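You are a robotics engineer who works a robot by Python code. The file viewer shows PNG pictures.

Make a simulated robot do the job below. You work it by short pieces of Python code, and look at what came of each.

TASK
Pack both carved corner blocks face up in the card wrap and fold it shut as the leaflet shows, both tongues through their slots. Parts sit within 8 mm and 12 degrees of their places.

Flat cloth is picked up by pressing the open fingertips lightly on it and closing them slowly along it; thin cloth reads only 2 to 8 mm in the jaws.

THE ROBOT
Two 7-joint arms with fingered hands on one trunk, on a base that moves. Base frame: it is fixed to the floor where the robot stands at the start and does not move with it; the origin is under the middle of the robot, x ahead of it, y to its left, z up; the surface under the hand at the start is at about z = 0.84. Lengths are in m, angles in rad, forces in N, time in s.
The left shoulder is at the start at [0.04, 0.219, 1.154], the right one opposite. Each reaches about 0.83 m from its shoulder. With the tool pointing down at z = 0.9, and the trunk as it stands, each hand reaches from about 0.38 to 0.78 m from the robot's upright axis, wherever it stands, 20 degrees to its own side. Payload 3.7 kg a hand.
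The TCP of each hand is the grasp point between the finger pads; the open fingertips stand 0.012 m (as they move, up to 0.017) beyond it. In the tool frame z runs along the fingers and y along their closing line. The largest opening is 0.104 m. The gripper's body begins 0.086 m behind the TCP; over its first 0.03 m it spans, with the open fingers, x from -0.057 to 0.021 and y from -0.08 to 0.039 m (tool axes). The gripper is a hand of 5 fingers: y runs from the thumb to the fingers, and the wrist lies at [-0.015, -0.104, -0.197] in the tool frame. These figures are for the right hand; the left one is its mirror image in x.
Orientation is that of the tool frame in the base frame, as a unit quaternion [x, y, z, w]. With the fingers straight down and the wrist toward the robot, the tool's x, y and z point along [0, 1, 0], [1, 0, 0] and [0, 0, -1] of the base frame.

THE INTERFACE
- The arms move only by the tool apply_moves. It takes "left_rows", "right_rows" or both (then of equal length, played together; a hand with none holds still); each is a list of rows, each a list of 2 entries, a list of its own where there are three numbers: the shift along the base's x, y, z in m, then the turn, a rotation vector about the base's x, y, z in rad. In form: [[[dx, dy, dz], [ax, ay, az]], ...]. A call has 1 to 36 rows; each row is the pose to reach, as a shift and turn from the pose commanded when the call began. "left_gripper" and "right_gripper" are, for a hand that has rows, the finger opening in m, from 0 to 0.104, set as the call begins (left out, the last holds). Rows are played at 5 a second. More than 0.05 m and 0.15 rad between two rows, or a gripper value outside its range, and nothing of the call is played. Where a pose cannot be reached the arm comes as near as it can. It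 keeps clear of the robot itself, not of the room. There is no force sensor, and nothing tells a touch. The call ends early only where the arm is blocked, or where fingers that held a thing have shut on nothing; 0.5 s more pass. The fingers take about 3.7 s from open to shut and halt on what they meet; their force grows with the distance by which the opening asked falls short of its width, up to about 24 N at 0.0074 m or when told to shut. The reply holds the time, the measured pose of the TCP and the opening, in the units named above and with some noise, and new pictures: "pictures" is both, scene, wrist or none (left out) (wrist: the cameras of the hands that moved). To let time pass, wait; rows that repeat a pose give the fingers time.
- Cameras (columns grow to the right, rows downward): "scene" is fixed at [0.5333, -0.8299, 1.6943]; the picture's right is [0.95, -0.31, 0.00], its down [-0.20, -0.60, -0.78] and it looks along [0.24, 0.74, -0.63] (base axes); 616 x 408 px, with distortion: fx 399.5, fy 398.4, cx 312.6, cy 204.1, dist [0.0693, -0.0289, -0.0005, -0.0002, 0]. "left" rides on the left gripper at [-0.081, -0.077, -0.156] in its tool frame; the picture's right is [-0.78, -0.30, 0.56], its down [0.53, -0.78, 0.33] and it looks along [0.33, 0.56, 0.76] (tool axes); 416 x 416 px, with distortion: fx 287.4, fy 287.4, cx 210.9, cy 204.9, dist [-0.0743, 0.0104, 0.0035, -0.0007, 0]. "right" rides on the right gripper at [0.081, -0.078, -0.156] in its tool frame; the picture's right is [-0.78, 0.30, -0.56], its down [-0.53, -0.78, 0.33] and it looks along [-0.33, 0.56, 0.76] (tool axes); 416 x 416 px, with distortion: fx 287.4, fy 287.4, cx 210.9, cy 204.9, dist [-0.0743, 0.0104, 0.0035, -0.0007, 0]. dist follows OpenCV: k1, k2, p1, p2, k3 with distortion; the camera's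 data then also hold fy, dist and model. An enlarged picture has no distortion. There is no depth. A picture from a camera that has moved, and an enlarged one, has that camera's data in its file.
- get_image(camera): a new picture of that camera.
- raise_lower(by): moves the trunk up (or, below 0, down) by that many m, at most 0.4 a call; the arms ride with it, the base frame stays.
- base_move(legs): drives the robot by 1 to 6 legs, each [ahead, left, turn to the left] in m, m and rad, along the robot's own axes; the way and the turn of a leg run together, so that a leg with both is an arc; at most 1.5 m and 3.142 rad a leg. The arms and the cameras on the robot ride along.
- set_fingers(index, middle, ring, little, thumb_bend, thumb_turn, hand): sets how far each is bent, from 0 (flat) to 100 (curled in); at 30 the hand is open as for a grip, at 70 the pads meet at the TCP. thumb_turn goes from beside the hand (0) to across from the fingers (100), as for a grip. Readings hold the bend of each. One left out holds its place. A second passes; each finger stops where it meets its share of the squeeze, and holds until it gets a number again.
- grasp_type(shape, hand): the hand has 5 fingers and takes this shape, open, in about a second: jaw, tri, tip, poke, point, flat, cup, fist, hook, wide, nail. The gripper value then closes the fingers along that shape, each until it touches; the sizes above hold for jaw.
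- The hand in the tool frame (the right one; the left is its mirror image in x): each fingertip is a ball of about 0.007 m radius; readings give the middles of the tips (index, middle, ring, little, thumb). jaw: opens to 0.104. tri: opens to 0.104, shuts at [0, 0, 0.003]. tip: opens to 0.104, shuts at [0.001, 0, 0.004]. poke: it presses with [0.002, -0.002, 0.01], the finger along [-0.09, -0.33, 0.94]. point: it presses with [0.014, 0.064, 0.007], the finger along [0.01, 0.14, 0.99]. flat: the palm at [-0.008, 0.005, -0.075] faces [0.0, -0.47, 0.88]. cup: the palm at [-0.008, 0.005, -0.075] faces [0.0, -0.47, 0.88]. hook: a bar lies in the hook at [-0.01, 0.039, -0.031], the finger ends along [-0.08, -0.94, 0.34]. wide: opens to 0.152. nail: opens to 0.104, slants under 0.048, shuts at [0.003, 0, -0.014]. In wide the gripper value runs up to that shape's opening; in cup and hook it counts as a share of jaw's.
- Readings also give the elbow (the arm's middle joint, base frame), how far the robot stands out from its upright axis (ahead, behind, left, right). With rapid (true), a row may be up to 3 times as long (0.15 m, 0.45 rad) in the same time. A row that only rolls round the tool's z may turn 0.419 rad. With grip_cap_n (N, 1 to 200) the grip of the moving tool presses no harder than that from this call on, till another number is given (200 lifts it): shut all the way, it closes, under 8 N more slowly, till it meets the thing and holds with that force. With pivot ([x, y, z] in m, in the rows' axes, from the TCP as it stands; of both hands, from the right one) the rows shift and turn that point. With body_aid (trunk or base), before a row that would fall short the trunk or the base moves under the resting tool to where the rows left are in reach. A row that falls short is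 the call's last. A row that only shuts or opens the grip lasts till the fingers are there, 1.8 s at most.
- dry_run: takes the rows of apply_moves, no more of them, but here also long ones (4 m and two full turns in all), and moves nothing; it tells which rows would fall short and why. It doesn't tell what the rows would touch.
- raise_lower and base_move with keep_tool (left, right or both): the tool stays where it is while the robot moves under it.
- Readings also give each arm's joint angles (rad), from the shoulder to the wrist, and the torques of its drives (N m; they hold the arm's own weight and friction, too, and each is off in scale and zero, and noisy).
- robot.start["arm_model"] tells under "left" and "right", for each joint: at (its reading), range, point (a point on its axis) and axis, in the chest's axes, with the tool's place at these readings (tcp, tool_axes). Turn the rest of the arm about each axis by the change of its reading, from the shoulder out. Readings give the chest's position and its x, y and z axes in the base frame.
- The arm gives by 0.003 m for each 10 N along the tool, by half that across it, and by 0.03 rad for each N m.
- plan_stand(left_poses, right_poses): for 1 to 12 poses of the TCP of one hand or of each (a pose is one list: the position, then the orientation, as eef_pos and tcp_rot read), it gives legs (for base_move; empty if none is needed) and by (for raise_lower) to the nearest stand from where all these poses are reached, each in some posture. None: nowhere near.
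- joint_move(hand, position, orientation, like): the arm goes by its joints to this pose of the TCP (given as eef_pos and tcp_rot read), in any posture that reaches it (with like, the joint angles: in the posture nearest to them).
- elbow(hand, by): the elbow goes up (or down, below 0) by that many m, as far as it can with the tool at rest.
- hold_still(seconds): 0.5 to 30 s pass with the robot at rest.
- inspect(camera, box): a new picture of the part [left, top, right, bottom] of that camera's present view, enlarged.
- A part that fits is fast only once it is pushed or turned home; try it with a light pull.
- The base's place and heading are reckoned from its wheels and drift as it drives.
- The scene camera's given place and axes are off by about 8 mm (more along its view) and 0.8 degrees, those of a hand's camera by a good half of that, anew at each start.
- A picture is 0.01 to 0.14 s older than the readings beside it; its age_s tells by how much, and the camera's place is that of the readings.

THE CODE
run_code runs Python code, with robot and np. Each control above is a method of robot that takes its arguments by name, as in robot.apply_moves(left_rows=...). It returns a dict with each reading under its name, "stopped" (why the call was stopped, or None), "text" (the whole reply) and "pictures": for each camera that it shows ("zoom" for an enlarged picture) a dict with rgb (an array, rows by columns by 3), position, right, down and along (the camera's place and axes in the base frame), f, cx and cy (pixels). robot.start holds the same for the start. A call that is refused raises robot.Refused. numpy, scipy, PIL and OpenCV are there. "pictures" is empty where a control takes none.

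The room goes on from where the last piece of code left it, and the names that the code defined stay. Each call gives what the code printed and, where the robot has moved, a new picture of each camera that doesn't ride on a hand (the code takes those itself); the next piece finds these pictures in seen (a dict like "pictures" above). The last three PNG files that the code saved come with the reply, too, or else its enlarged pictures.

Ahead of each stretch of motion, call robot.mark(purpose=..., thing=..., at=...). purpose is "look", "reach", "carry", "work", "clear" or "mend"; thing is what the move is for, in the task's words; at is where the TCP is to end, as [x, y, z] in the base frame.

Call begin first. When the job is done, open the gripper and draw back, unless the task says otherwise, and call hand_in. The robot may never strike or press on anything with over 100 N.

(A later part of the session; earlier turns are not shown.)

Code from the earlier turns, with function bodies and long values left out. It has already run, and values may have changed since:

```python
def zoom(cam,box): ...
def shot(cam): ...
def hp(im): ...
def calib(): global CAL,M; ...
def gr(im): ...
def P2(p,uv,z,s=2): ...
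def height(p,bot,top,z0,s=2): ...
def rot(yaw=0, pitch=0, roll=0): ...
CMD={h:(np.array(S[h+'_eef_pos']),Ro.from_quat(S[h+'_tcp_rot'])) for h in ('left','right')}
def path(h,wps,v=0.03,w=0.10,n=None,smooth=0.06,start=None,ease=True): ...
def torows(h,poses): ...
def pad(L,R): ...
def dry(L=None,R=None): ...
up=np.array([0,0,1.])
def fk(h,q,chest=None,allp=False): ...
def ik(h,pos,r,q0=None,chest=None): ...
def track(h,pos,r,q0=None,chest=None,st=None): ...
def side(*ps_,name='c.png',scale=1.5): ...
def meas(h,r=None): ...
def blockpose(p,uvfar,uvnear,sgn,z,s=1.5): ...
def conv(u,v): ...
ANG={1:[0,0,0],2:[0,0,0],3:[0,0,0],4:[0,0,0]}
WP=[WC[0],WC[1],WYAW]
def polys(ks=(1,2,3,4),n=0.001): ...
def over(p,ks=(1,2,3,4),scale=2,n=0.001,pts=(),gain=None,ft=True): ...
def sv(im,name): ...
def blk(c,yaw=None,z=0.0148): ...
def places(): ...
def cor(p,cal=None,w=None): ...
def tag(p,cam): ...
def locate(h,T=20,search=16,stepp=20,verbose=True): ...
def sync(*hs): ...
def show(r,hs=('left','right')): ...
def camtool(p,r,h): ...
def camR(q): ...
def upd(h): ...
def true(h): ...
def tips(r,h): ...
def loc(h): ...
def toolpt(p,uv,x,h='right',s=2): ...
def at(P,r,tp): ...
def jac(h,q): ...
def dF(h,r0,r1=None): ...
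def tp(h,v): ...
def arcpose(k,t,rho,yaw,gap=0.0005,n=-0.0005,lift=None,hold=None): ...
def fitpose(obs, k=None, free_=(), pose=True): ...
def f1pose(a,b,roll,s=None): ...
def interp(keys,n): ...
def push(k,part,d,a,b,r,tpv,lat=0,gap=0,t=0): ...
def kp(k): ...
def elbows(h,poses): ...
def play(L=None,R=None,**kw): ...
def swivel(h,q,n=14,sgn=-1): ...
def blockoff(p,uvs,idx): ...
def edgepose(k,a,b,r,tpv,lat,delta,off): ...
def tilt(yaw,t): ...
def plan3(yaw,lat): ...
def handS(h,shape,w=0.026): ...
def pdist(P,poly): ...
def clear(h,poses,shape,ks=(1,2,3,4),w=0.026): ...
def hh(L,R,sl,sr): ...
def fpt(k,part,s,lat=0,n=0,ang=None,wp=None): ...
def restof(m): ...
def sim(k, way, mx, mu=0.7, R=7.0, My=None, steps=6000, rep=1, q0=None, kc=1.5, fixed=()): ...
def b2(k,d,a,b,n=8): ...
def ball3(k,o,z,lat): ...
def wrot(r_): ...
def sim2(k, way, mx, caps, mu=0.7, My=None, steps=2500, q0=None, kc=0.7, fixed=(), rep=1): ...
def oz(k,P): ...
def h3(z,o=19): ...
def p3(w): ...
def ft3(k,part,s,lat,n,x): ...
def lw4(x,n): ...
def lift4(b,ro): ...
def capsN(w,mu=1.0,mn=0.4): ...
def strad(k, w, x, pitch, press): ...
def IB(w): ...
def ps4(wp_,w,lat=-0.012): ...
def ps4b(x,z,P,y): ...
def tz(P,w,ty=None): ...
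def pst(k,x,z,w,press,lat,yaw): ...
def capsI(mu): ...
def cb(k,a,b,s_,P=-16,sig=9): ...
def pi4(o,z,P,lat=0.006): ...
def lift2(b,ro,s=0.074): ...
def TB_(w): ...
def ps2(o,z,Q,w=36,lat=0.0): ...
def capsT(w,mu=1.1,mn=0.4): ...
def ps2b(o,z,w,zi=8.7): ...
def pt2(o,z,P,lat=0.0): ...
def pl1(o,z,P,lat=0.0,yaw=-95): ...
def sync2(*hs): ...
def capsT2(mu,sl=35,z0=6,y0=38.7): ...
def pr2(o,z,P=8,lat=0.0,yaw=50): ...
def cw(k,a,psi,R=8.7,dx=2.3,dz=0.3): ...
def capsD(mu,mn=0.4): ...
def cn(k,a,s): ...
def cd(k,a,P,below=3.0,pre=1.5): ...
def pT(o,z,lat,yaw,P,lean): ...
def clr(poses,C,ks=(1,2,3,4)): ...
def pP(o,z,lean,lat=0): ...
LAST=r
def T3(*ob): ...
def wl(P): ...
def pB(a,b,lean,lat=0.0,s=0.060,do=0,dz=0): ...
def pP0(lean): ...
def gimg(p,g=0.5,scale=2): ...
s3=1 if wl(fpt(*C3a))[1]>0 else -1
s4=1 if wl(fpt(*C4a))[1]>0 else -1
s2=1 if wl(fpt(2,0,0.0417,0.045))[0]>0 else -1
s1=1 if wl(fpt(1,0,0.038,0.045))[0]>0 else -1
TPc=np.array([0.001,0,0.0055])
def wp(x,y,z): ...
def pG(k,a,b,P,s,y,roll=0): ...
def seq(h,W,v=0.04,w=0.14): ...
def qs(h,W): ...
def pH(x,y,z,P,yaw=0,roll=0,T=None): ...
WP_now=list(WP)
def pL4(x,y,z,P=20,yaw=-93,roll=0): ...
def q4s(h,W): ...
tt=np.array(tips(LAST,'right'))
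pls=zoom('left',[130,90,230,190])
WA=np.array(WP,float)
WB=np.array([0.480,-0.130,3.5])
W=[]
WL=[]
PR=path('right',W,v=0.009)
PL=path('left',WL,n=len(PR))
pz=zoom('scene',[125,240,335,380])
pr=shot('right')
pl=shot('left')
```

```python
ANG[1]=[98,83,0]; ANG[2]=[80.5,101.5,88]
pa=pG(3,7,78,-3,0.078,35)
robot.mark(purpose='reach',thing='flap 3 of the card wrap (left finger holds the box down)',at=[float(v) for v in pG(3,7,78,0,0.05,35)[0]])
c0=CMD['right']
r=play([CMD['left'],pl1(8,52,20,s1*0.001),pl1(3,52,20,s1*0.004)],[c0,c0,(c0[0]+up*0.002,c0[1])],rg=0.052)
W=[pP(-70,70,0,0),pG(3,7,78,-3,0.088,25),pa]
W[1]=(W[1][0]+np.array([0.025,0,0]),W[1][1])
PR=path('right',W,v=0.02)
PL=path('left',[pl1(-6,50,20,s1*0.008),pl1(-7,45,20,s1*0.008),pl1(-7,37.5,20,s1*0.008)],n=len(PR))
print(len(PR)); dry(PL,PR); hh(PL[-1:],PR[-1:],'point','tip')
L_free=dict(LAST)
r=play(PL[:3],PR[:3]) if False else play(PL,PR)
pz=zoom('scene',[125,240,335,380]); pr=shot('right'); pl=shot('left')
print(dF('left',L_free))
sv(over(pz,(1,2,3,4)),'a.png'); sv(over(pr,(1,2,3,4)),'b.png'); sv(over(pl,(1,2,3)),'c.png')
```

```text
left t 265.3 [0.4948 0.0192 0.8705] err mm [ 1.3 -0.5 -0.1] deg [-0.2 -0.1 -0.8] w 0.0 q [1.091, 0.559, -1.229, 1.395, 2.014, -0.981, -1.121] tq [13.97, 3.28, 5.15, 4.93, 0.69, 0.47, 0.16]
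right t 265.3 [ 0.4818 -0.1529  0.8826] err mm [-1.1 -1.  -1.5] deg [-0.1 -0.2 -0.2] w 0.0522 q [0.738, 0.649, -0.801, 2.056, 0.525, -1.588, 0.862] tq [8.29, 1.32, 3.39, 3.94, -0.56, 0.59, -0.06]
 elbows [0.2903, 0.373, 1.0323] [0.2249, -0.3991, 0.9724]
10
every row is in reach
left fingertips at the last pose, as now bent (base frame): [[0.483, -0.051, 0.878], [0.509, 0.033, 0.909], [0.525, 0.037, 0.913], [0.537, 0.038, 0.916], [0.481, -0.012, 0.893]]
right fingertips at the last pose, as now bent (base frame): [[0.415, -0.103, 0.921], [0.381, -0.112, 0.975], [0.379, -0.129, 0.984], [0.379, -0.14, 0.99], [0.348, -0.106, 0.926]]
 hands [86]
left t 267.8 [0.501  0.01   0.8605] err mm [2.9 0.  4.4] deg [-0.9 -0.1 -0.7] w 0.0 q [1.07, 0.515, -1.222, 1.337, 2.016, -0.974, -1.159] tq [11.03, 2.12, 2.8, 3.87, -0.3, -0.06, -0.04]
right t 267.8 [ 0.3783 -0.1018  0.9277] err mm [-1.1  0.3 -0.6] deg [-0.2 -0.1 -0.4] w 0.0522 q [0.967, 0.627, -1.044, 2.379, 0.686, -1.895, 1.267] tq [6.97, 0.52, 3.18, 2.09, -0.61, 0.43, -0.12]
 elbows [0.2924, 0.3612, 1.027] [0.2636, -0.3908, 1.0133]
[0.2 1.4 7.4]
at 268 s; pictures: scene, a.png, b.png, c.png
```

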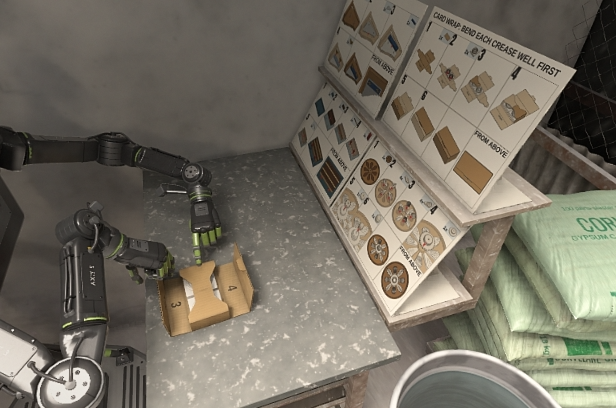

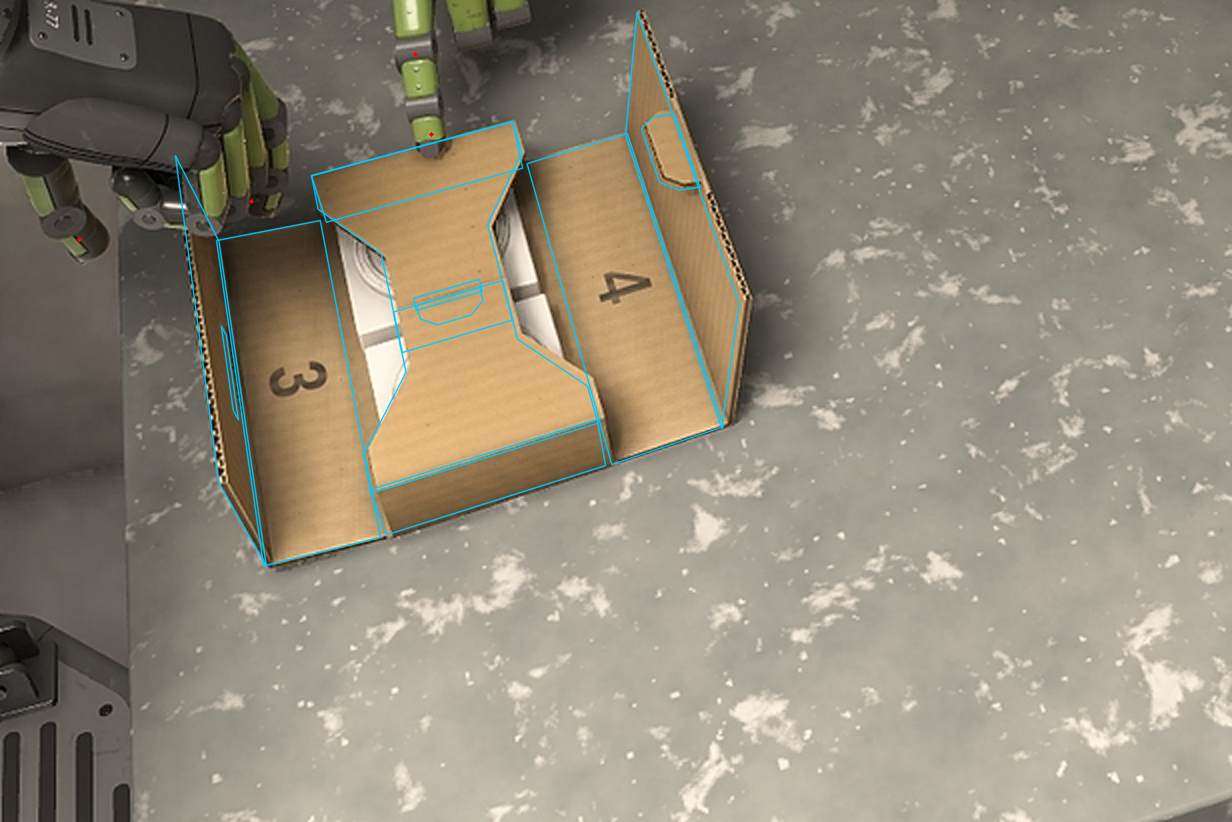

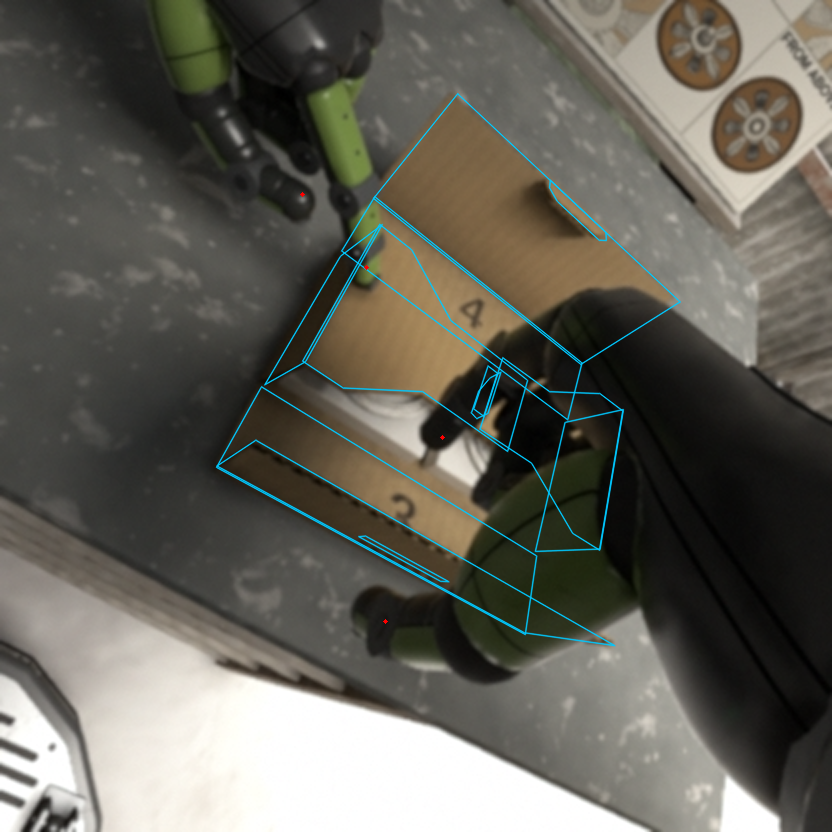

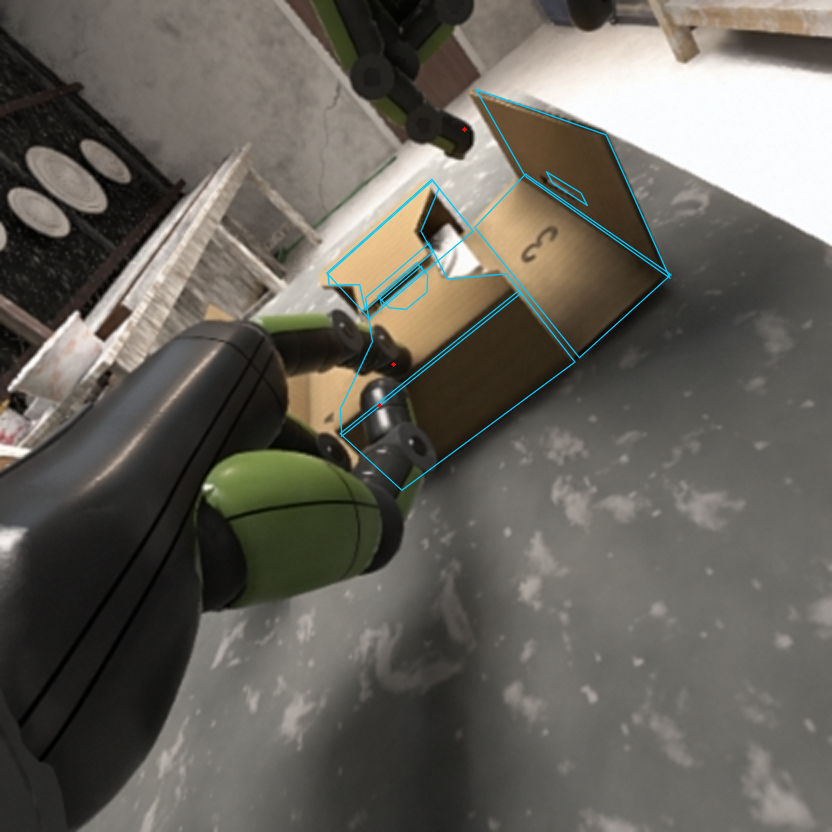

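```python
obs=[(pz,(222,482),(3,1,0.06,-s3*0.0885,0)),(pz,(269,566),(3,0,0.045,-s3*0.0885,0)),(pz,(641,10),(4,1,0.0785,s4*0.0885,0)),(pz,(748,295),(4,1,0.0785,-s4*0.0885,0)),(pz,(729,425),(4,0,0.048,-s4*0.0885,0)),
(pr,(252,445),(3,1,0.06,s3*0.0885,0)),(pr,(456,93),(4,1,0.0785,s4*0.0885,0.001)),(pl,(472,95),(3,1,0.06,-s3*0.0885,0.001)),(pl,(667,279),(3,0,0.045,s3*0.0885,0))]
fitpose(obs,3,(0,1))
a0,b0=ANG[3][:2]
W=[pG(3,a0,b0,0,0.049,35)]
PR=path('right',W,n=4)+W*5
r=play(None,PR,rg=0.0,grip_cap_n=14)
R_free=dict(LAST)
pz=zoom('scene',[125,240,335,380]); pr=shot('right'); pls=zoom('left',[170,0,350,180])
sv(over(pz,(1,2,3,4)),'a.png'); sv(over(pr,(3,)),'b.png'); gimg(pls,0.5).save('c.png')
```

```text
WP [ 0.482  -0.1295  4.0014] ang [ 6.  78.6  0. ] res [ 0.2  0.8  0.8  0.3 -0.1 -0.5 -0.5  1.2  0.1 -0.7  1.1 -1.  -0.  -1.3  0.6 -1.2  0.9  0. ]
right t 270.1 [ 0.383  -0.1045  0.898 ] err mm [ 0.  -2.2 -0.6] deg [-0.  -0.1 -0.5] w 0.0 q [0.948, 0.691, -1.171, 2.382, 0.56, -1.765, 1.304] tq [6.77, 0.09, 3.14, 3.56, -0.63, 0.75, 0.02]
 elbows [0.2924, 0.3612, 1.027] [0.251, -0.4093, 1.0096]
at 270 s; pictures: scene, a.png, b.png, c.png
```

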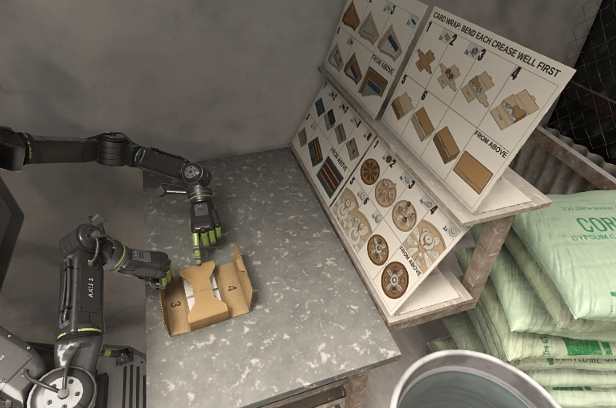

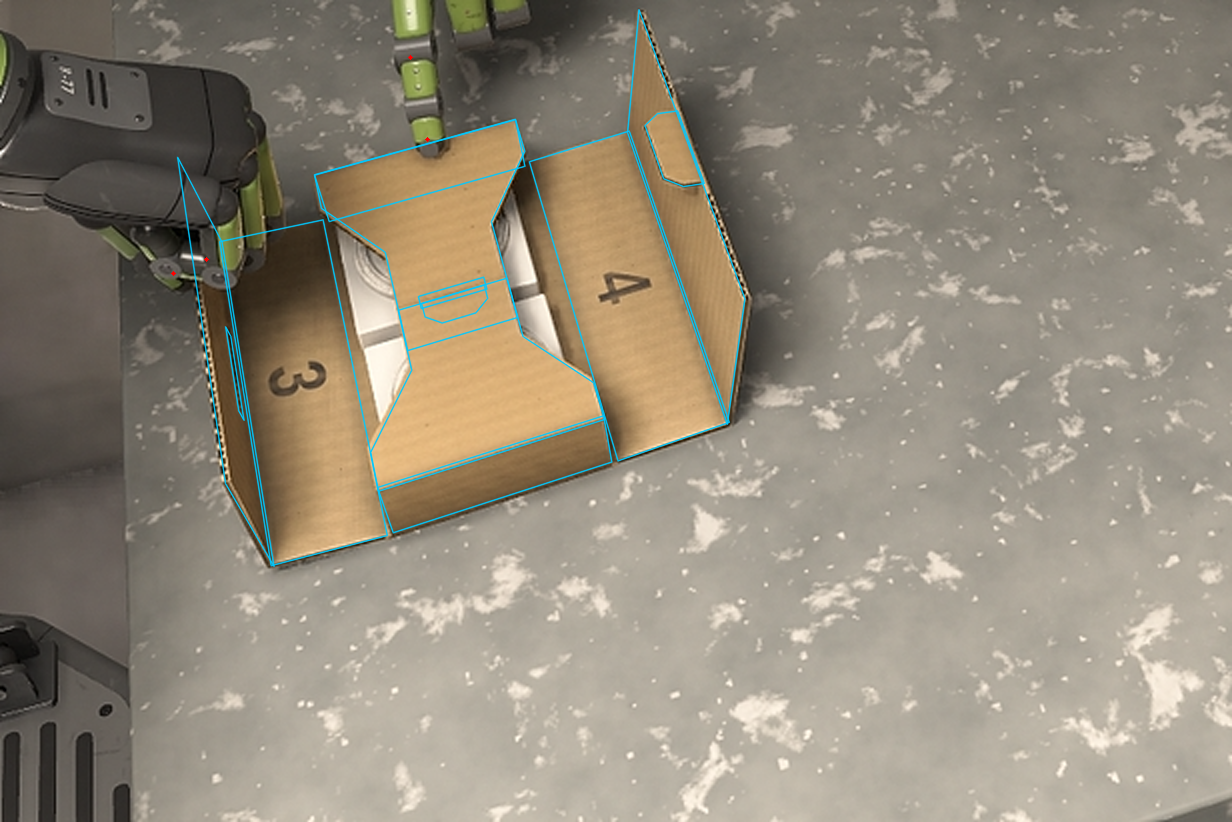

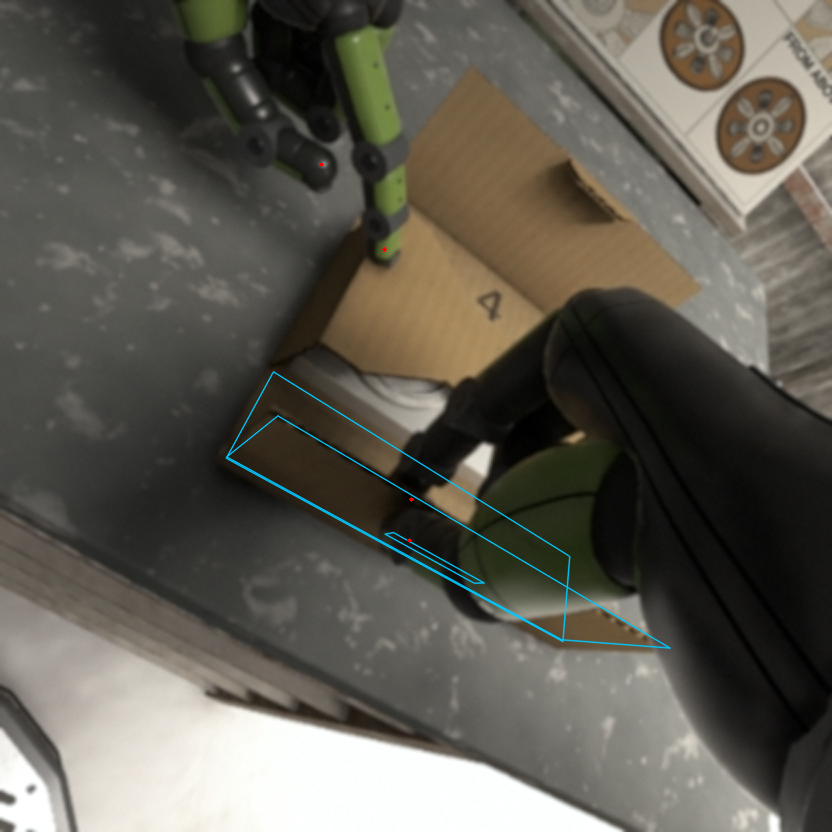

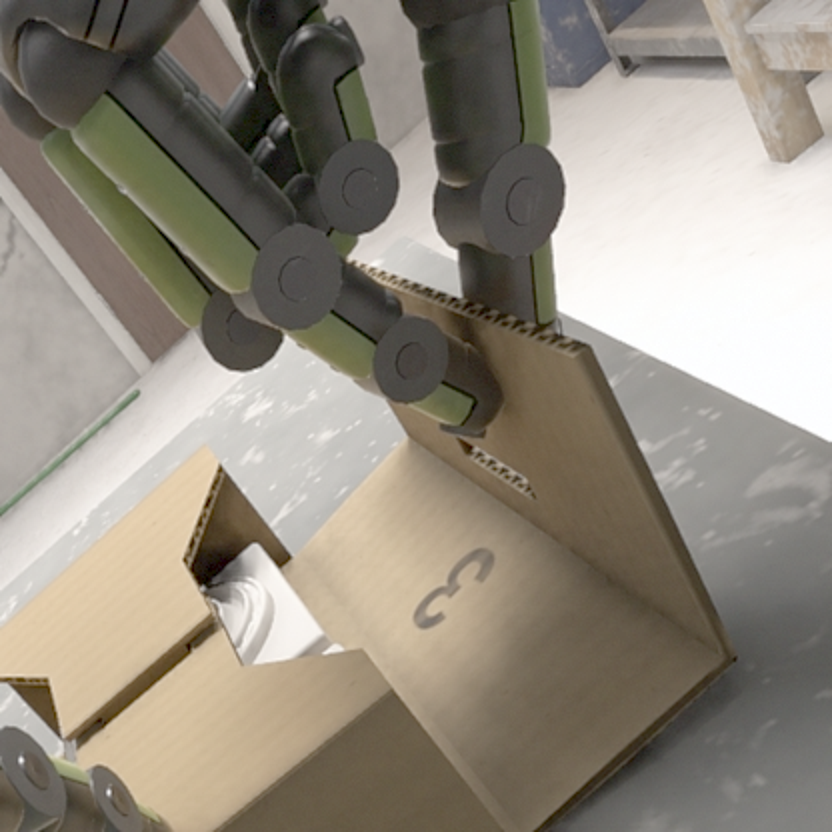

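```python
W=[pG(3,12,86,-9,0.049,35),pG(3,25,90,-22,0.049,35),pG(3,40,87,-31,0.049,35)]
W2=[pG(3,55,84,-38,0.049,35),pG(3,74,80,-46,0.049,35)]
PR=path('right',W,v=0.009,w=0.08)
dry(None,PR+W2)
robot.mark(purpose='work',thing="flap 3's wall crease (bend it well)",at=[float(v) for v in W2[-1][0]])
r=play(None,PR)
ANG[3]=[40,87,0]
pz=zoom('scene',[125,240,335,380]); pr=shot('right'); pl=shot('left')
print(dF('left',L_free))
sv(over(pz,(1,2,3,4)),'a.png'); sv(over(pr,(1,3,)),'b.png'); sv(over(pl,(1,3,)),'c.png')
```

```text
every row is in reach
right fingertips at the last pose, as now bent (base frame): [[0.47, -0.093, 0.901], [0.505, -0.105, 0.946], [0.51, -0.121, 0.954], [0.515, -0.131, 0.959], [0.464, -0.097, 0.911]]
right t 272.6 [ 0.428  -0.102   0.9105] err mm [-2.1 -3.  -1.9] deg [-0.5  0.1 -0.1] w 0.0003 q [1.208, 0.531, -1.162, 1.772, 1.203, -1.796, 1.044] tq [12.16, -1.73, 5.23, 1.83, -0.67, 1.23, 0.03]
 elbows [0.2941, 0.3614, 1.0234] [0.3077, -0.3658, 1.0653]
[ 2.  -0.9 11.1]
at 273 s; pictures: scene, a.png, b.png, c.png
```

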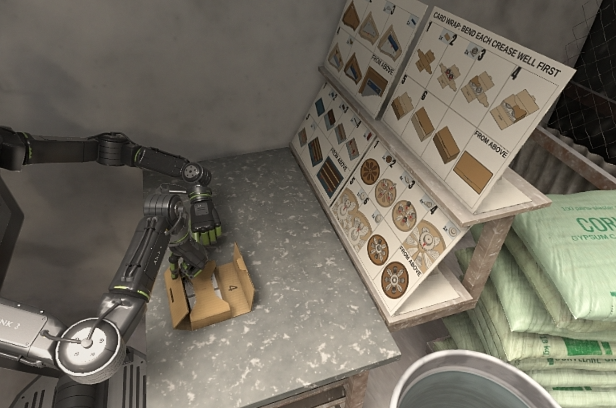

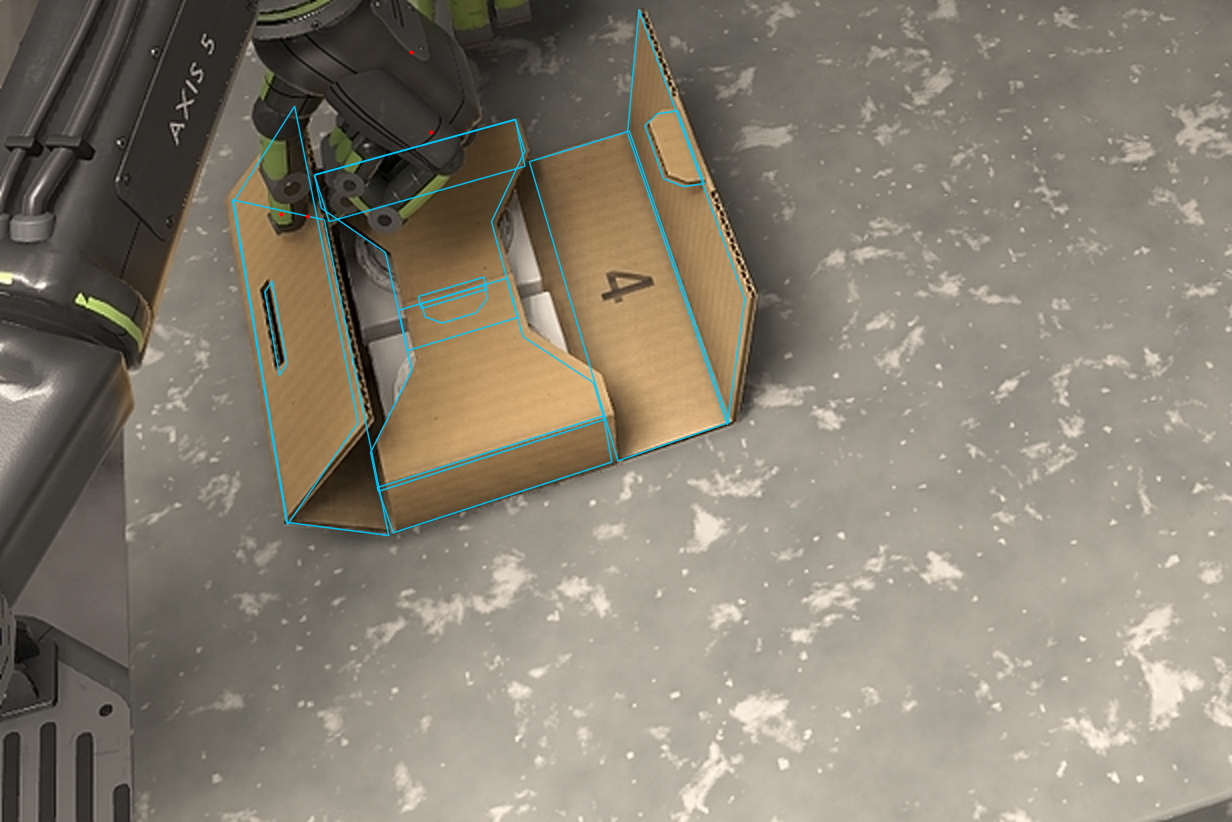

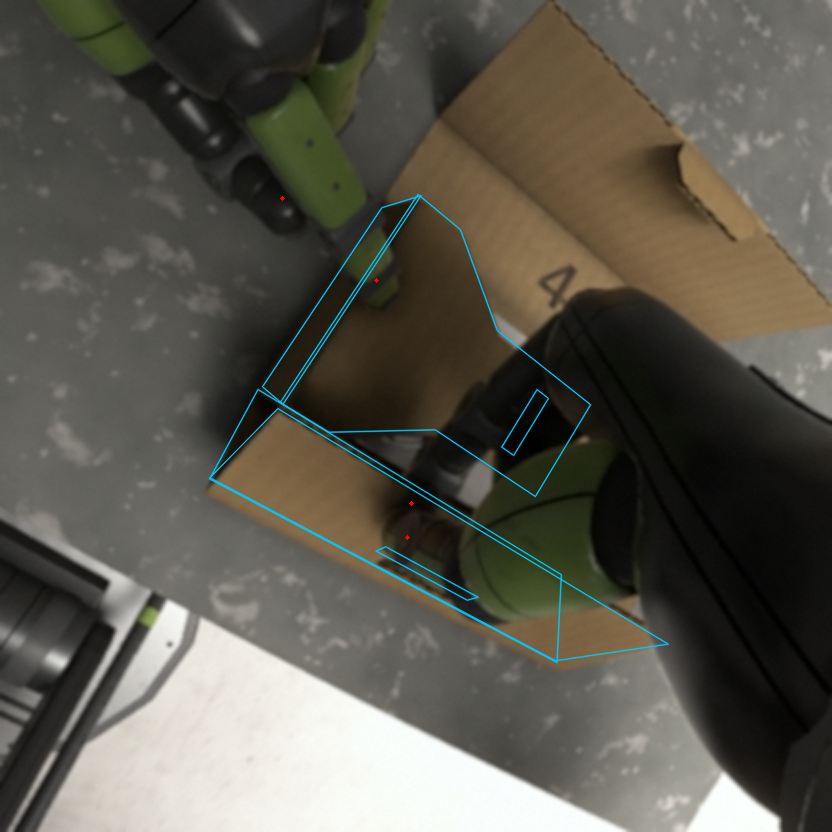

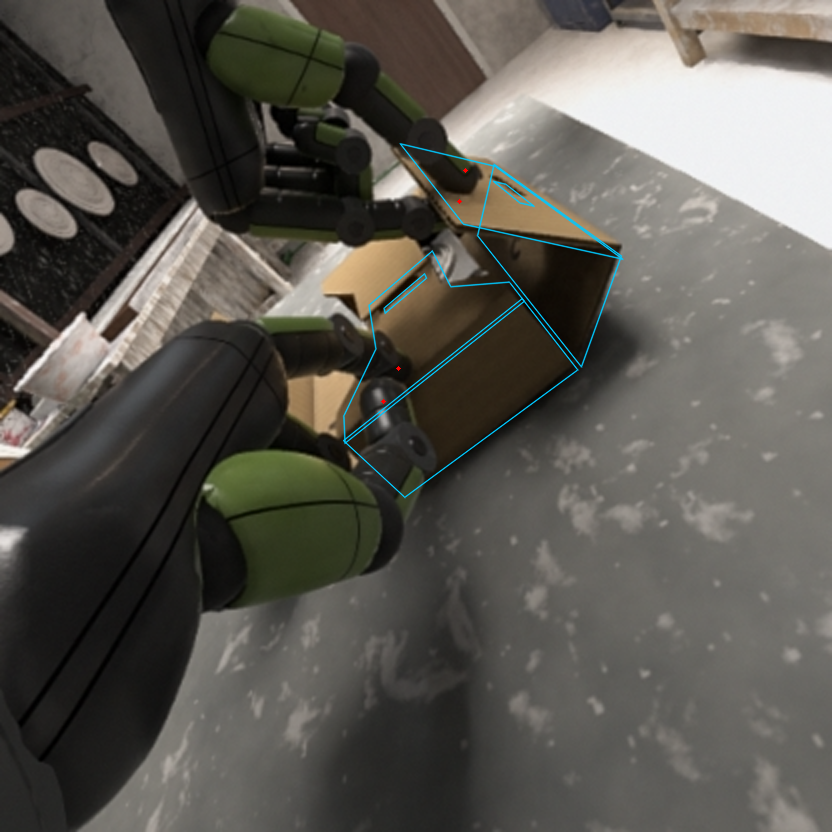

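```python
PR=path('right',W2,v=0.008,w=0.08)
r=play(None,PR)
ANG[3]=[74,80,0]
pz=zoom('scene',[125,240,335,380]); pr=shot('right'); pl=shot('left')
print(dF('left',L_free))
sv(over(pz,(1,2,3,4)),'a.png'); sv(over(pr,(1,3,)),'b.png'); sv(over(pl,(1,3,)),'c.png')
```

```text
right t 274.3 [ 0.4654 -0.0974  0.9088] err mm [-2.4 -1.   0.6] deg [-0.   0.2  0.1] w 0.0002 q [1.33, 0.379, -1.279, 1.299, 1.415, -1.81, 0.819] tq [13.1, -1.63, 4.43, 1.67, -0.36, 1.23, 0.06]
 elbows [0.2941, 0.3614, 1.0234] [0.334, -0.3216, 1.0882]
[ 3.3 -0.8  9.3]
at 274 s; pictures: scene, a.png, b.png, c.png
```

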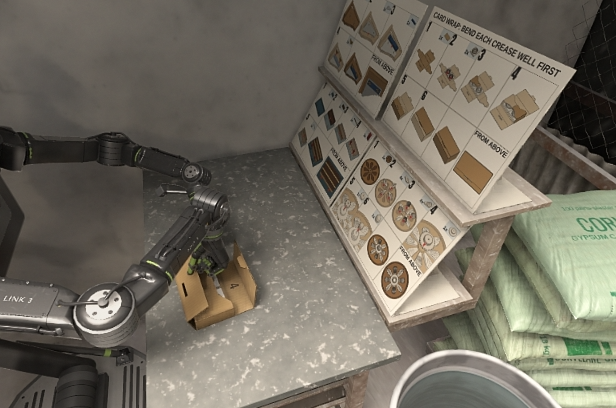

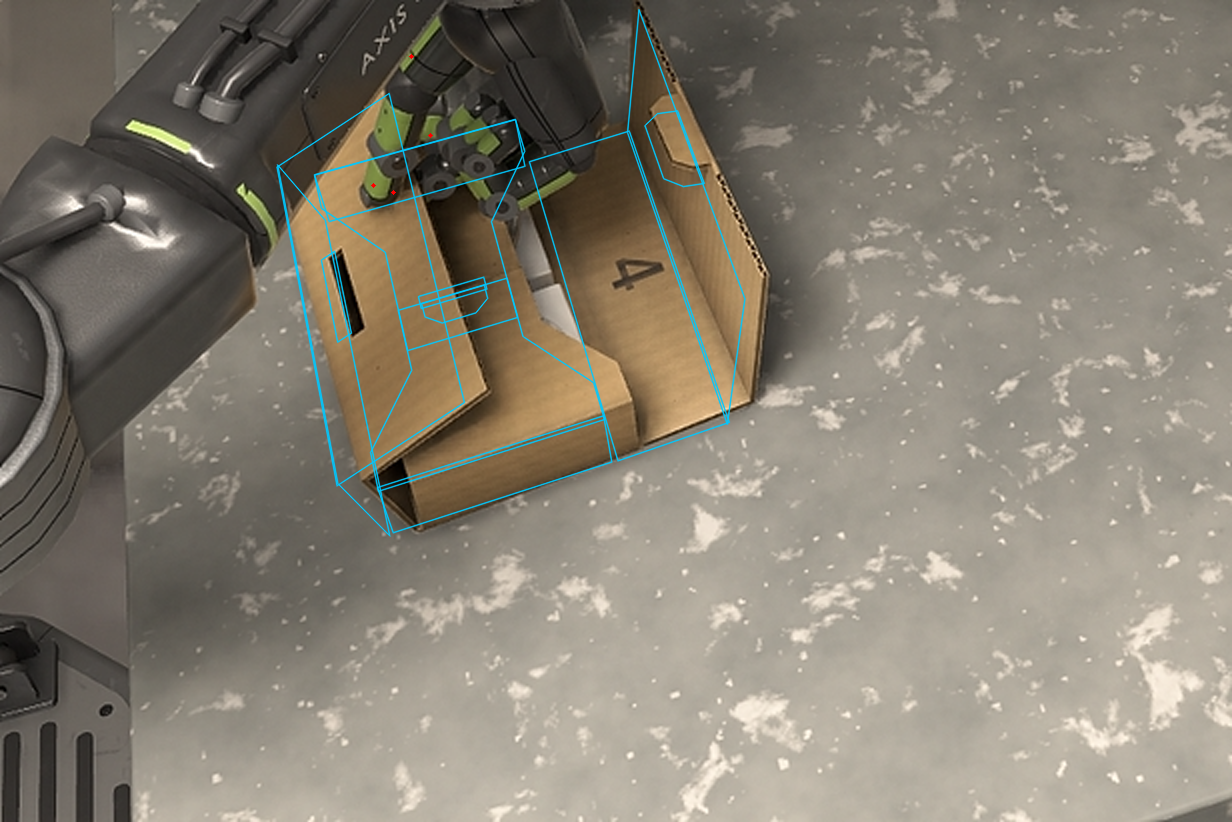

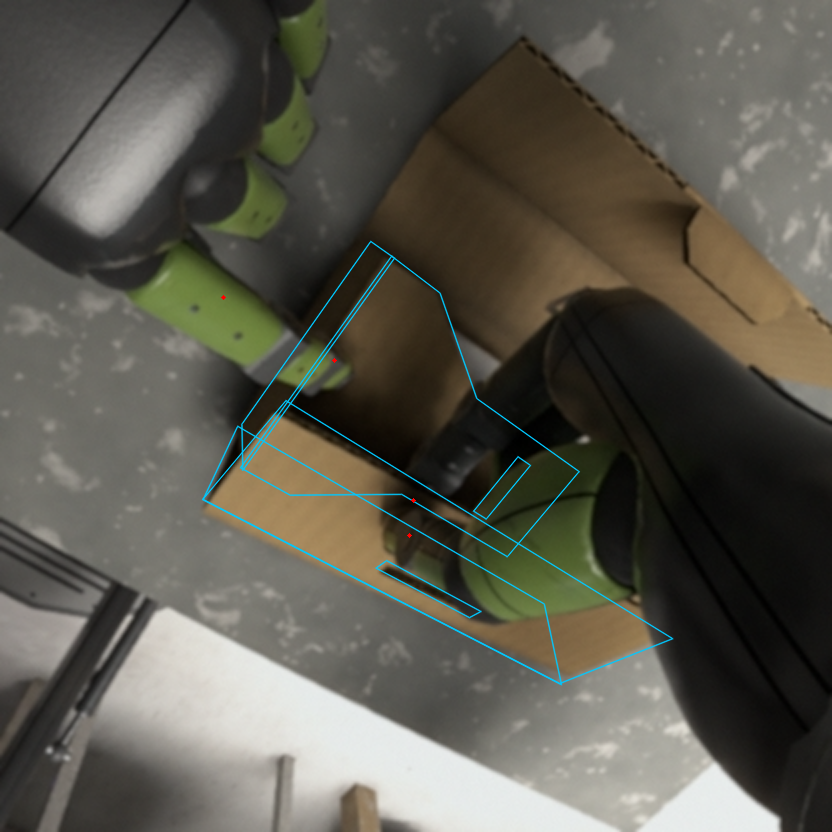

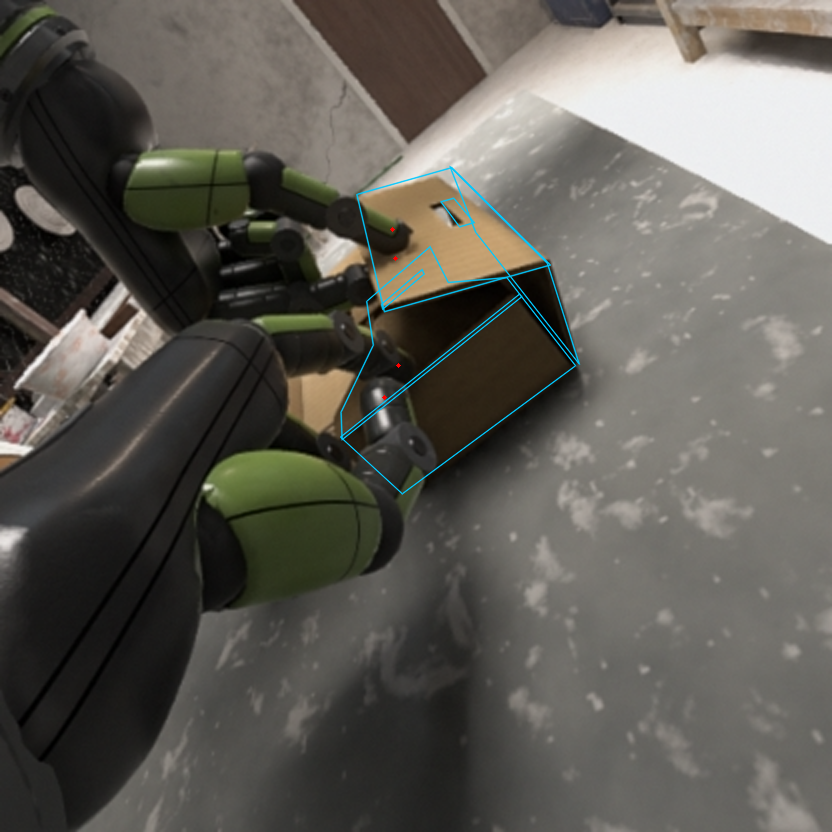

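```python
WP_old=list(WP)
obs=[(pz,(488,392),(3,1,0.06,-s3*0.0885,0)),(pz,(364,481),(3,0,0.045,-s3*0.0885,0)),(pz,(637,1),(4,1,0.0785,s4*0.0885,0)),(pz,(768,274),(4,1,0.0785,-s4*0.0885,0)),(pz,(753,403),(4,0,0.048,-s4*0.0885,0)),
(pr,(523,38),(4,1,0.0785,s4*0.0885,0.001)),(pr,(203,510),(3,0,0.045,s3*0.0885,0)),(pl,(550,261),(3,0,0.045,s3*0.0885,0)),(pz,(638,448),(2,0,0,s2*0.045,-0.001))]
fitpose(obs,3,(0,1))
def pGk(k,a,b,P,s,y,dyaw=0):
    p=pG(k,a,b,P,s,y); sg=s3 if k==3 else s4
    return at(fpt(k,1,s,sg*y/1000,0,ang=[a,b,89]),wrot(rot(dyaw,P,0)),TPc)
dy=WP_old[2]-WP[2]
print(oz(3,CMD['right'][0]+CMD['right'][1].apply(TPc)),oz(3,fpt(3,1,0.049,s3*0.035)))
yy=wl(CMD['right'][0]+CMD['right'][1].apply(TPc))[1]
W=[pGk(3,60,80,-39,0.05,yy,dy),pGk(3,47,79,-30,0.05,yy,dy)]
PR=path('right',W,v=0.009,w=0.08)
robot.mark(purpose='clear',thing='flap 3 of the card wrap',at=[float(v) for v in W[-1][0]])
r=play(None,PR)
W=[pGk(3,47,79,-29,0.05,yy,dy),pGk(3,46,79,-28,0.051,yy,dy),pGk(3,45,79,-26,0.056,yy,dy),pGk(3,44,79,-24,0.066,yy,dy*0.8),pGk(3,44,79,-22,0.078,yy,dy*0.6),pGk(3,44,81,-20,0.088,yy,dy*0.4)]
r=play(None,W,rg=0.035)
ANG[3]=[38,79,0]
pz=zoom('scene',[125,230,335,370]); pr=shot('right'); pl=shot('left')
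print(dF('left',L_free))
sv(over(pz,(1,2,3,4)),'a.png'); sv(over(pr,(1,3,4)),'b.png'); sv(over(pl,(1,3,)),'c.png')
```

```text
WP [ 0.4872 -0.1285  7.8536] ang [72.8 80.6  0. ] res [ 0.  -0.  -0.1  0.7 -1.1 -1.3 -0.2  0.3 -1.4 -0.5  0.9 -3.1  2.  -0.4 -0.1 -1.6 -0.5  0.8]
[-28.7  64.7  35.7] [-30.5  64.9  35. ]
right t 275.7 [ 0.4354 -0.1015  0.9169] err mm [-1.5 -0.9 -0.8] deg [-0.4 -0.2  0. ] w 0.0002 q [1.299, 0.559, -1.26, 1.768, 1.258, -1.721, 1.061] tq [10.34, -0.99, 4.59, 1.45, -0.13, 0.37, -0.07]
 elbows [0.2941, 0.3614, 1.0234] [0.3091, -0.3723, 1.0894]
right t 277.5 [ 0.4551 -0.0989  0.9491] err mm [-0.1 -1.   1. ] deg [-0.2 -0.3 -0.1] w 0.0355 q [1.344, 0.583, -1.234, 1.855, 1.168, -1.686, 1.065] tq [9.52, -1.4, 3.82, 1.18, -0.38, 0.24, -0.12]
 elbows [0.2941, 0.3614, 1.0234] [0.3135, -0.3766, 1.1025]
[ 2.6 -0.7  7.8]
at 277 s; pictures: scene, a.png, b.png, c.png
```

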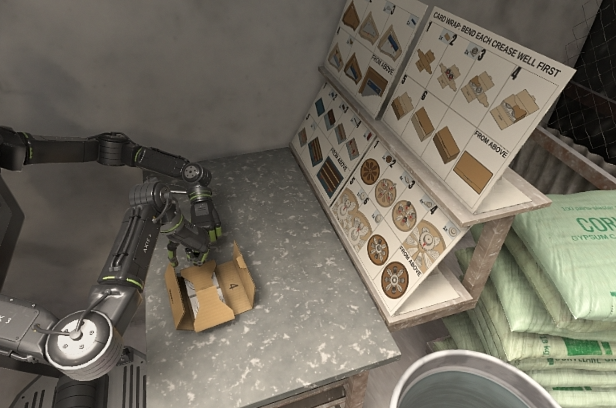

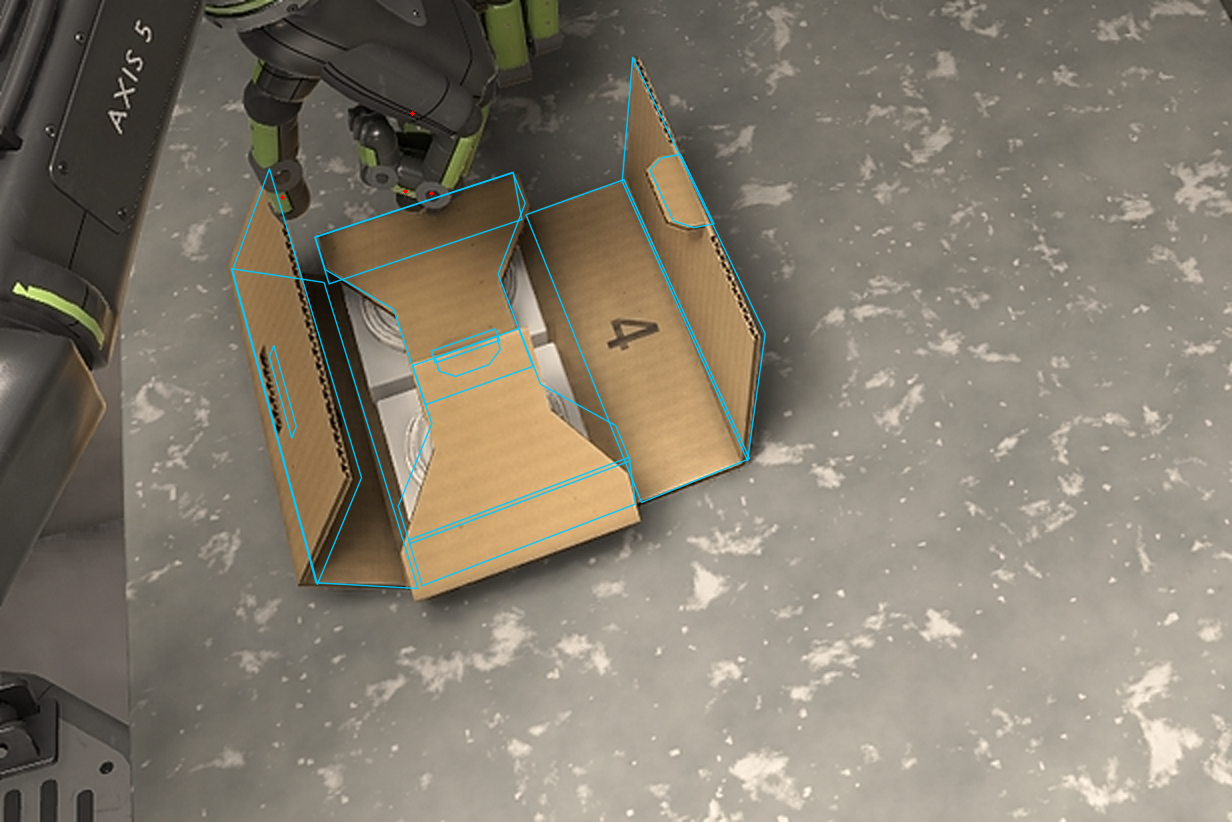

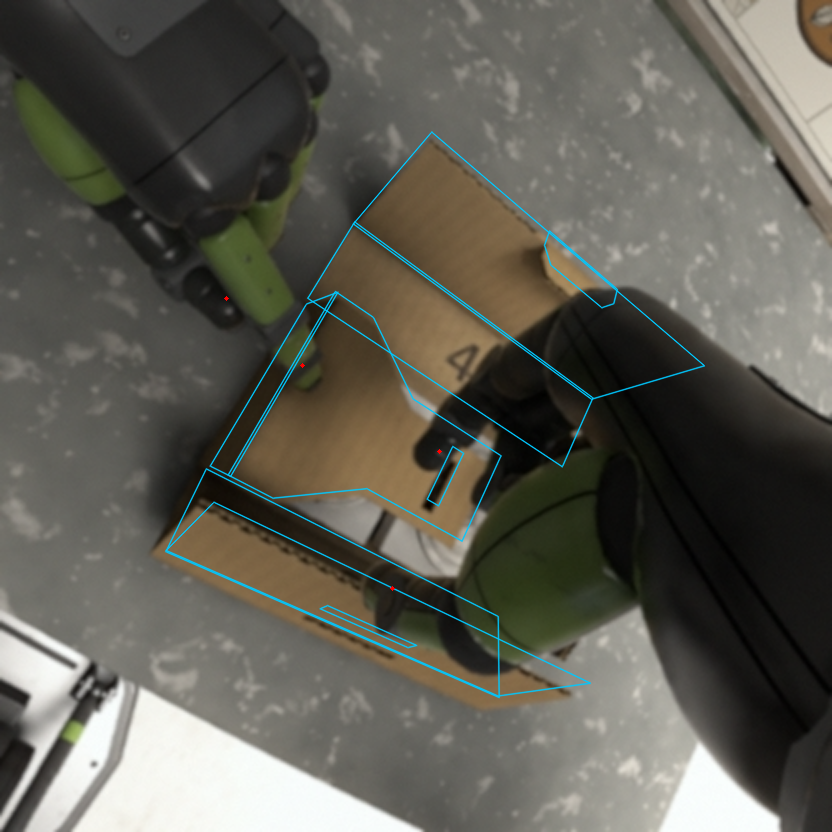

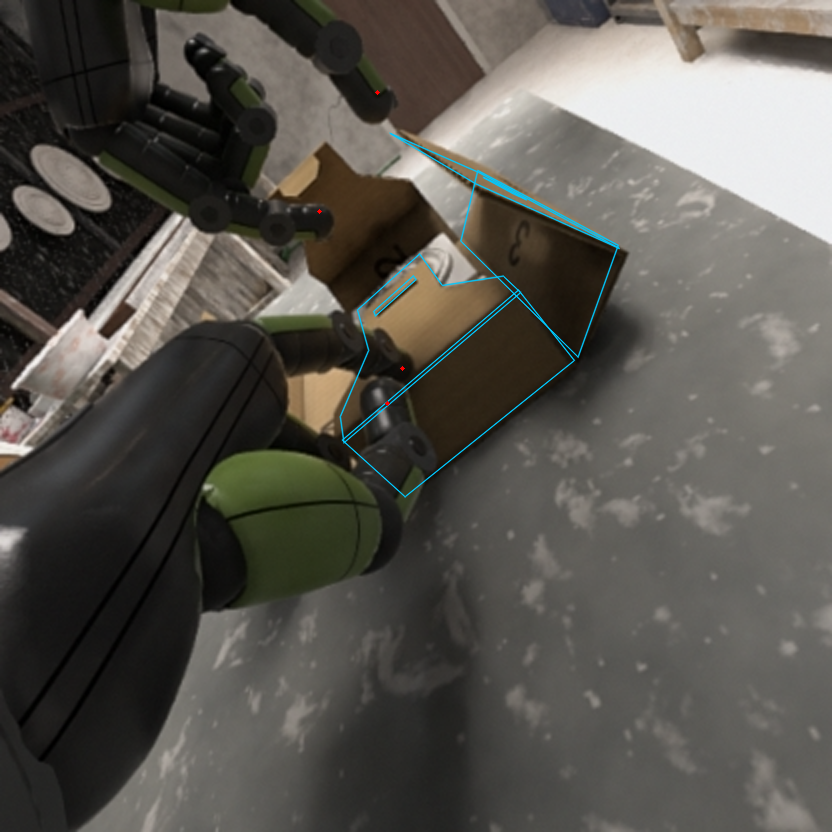

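```python
pz=zoom('scene',[145,232,295,342]); prs=zoom('right',[60,130,290,360]); pls=zoom('left',[130,50,330,250])
gimg(pz,0.8).save('a.png'); gimg(prs,0.6).save('b.png'); gimg(pls,0.5).save('c.png')
```

```text
at 277 s; pictures: a.png, b.png, c.png
```

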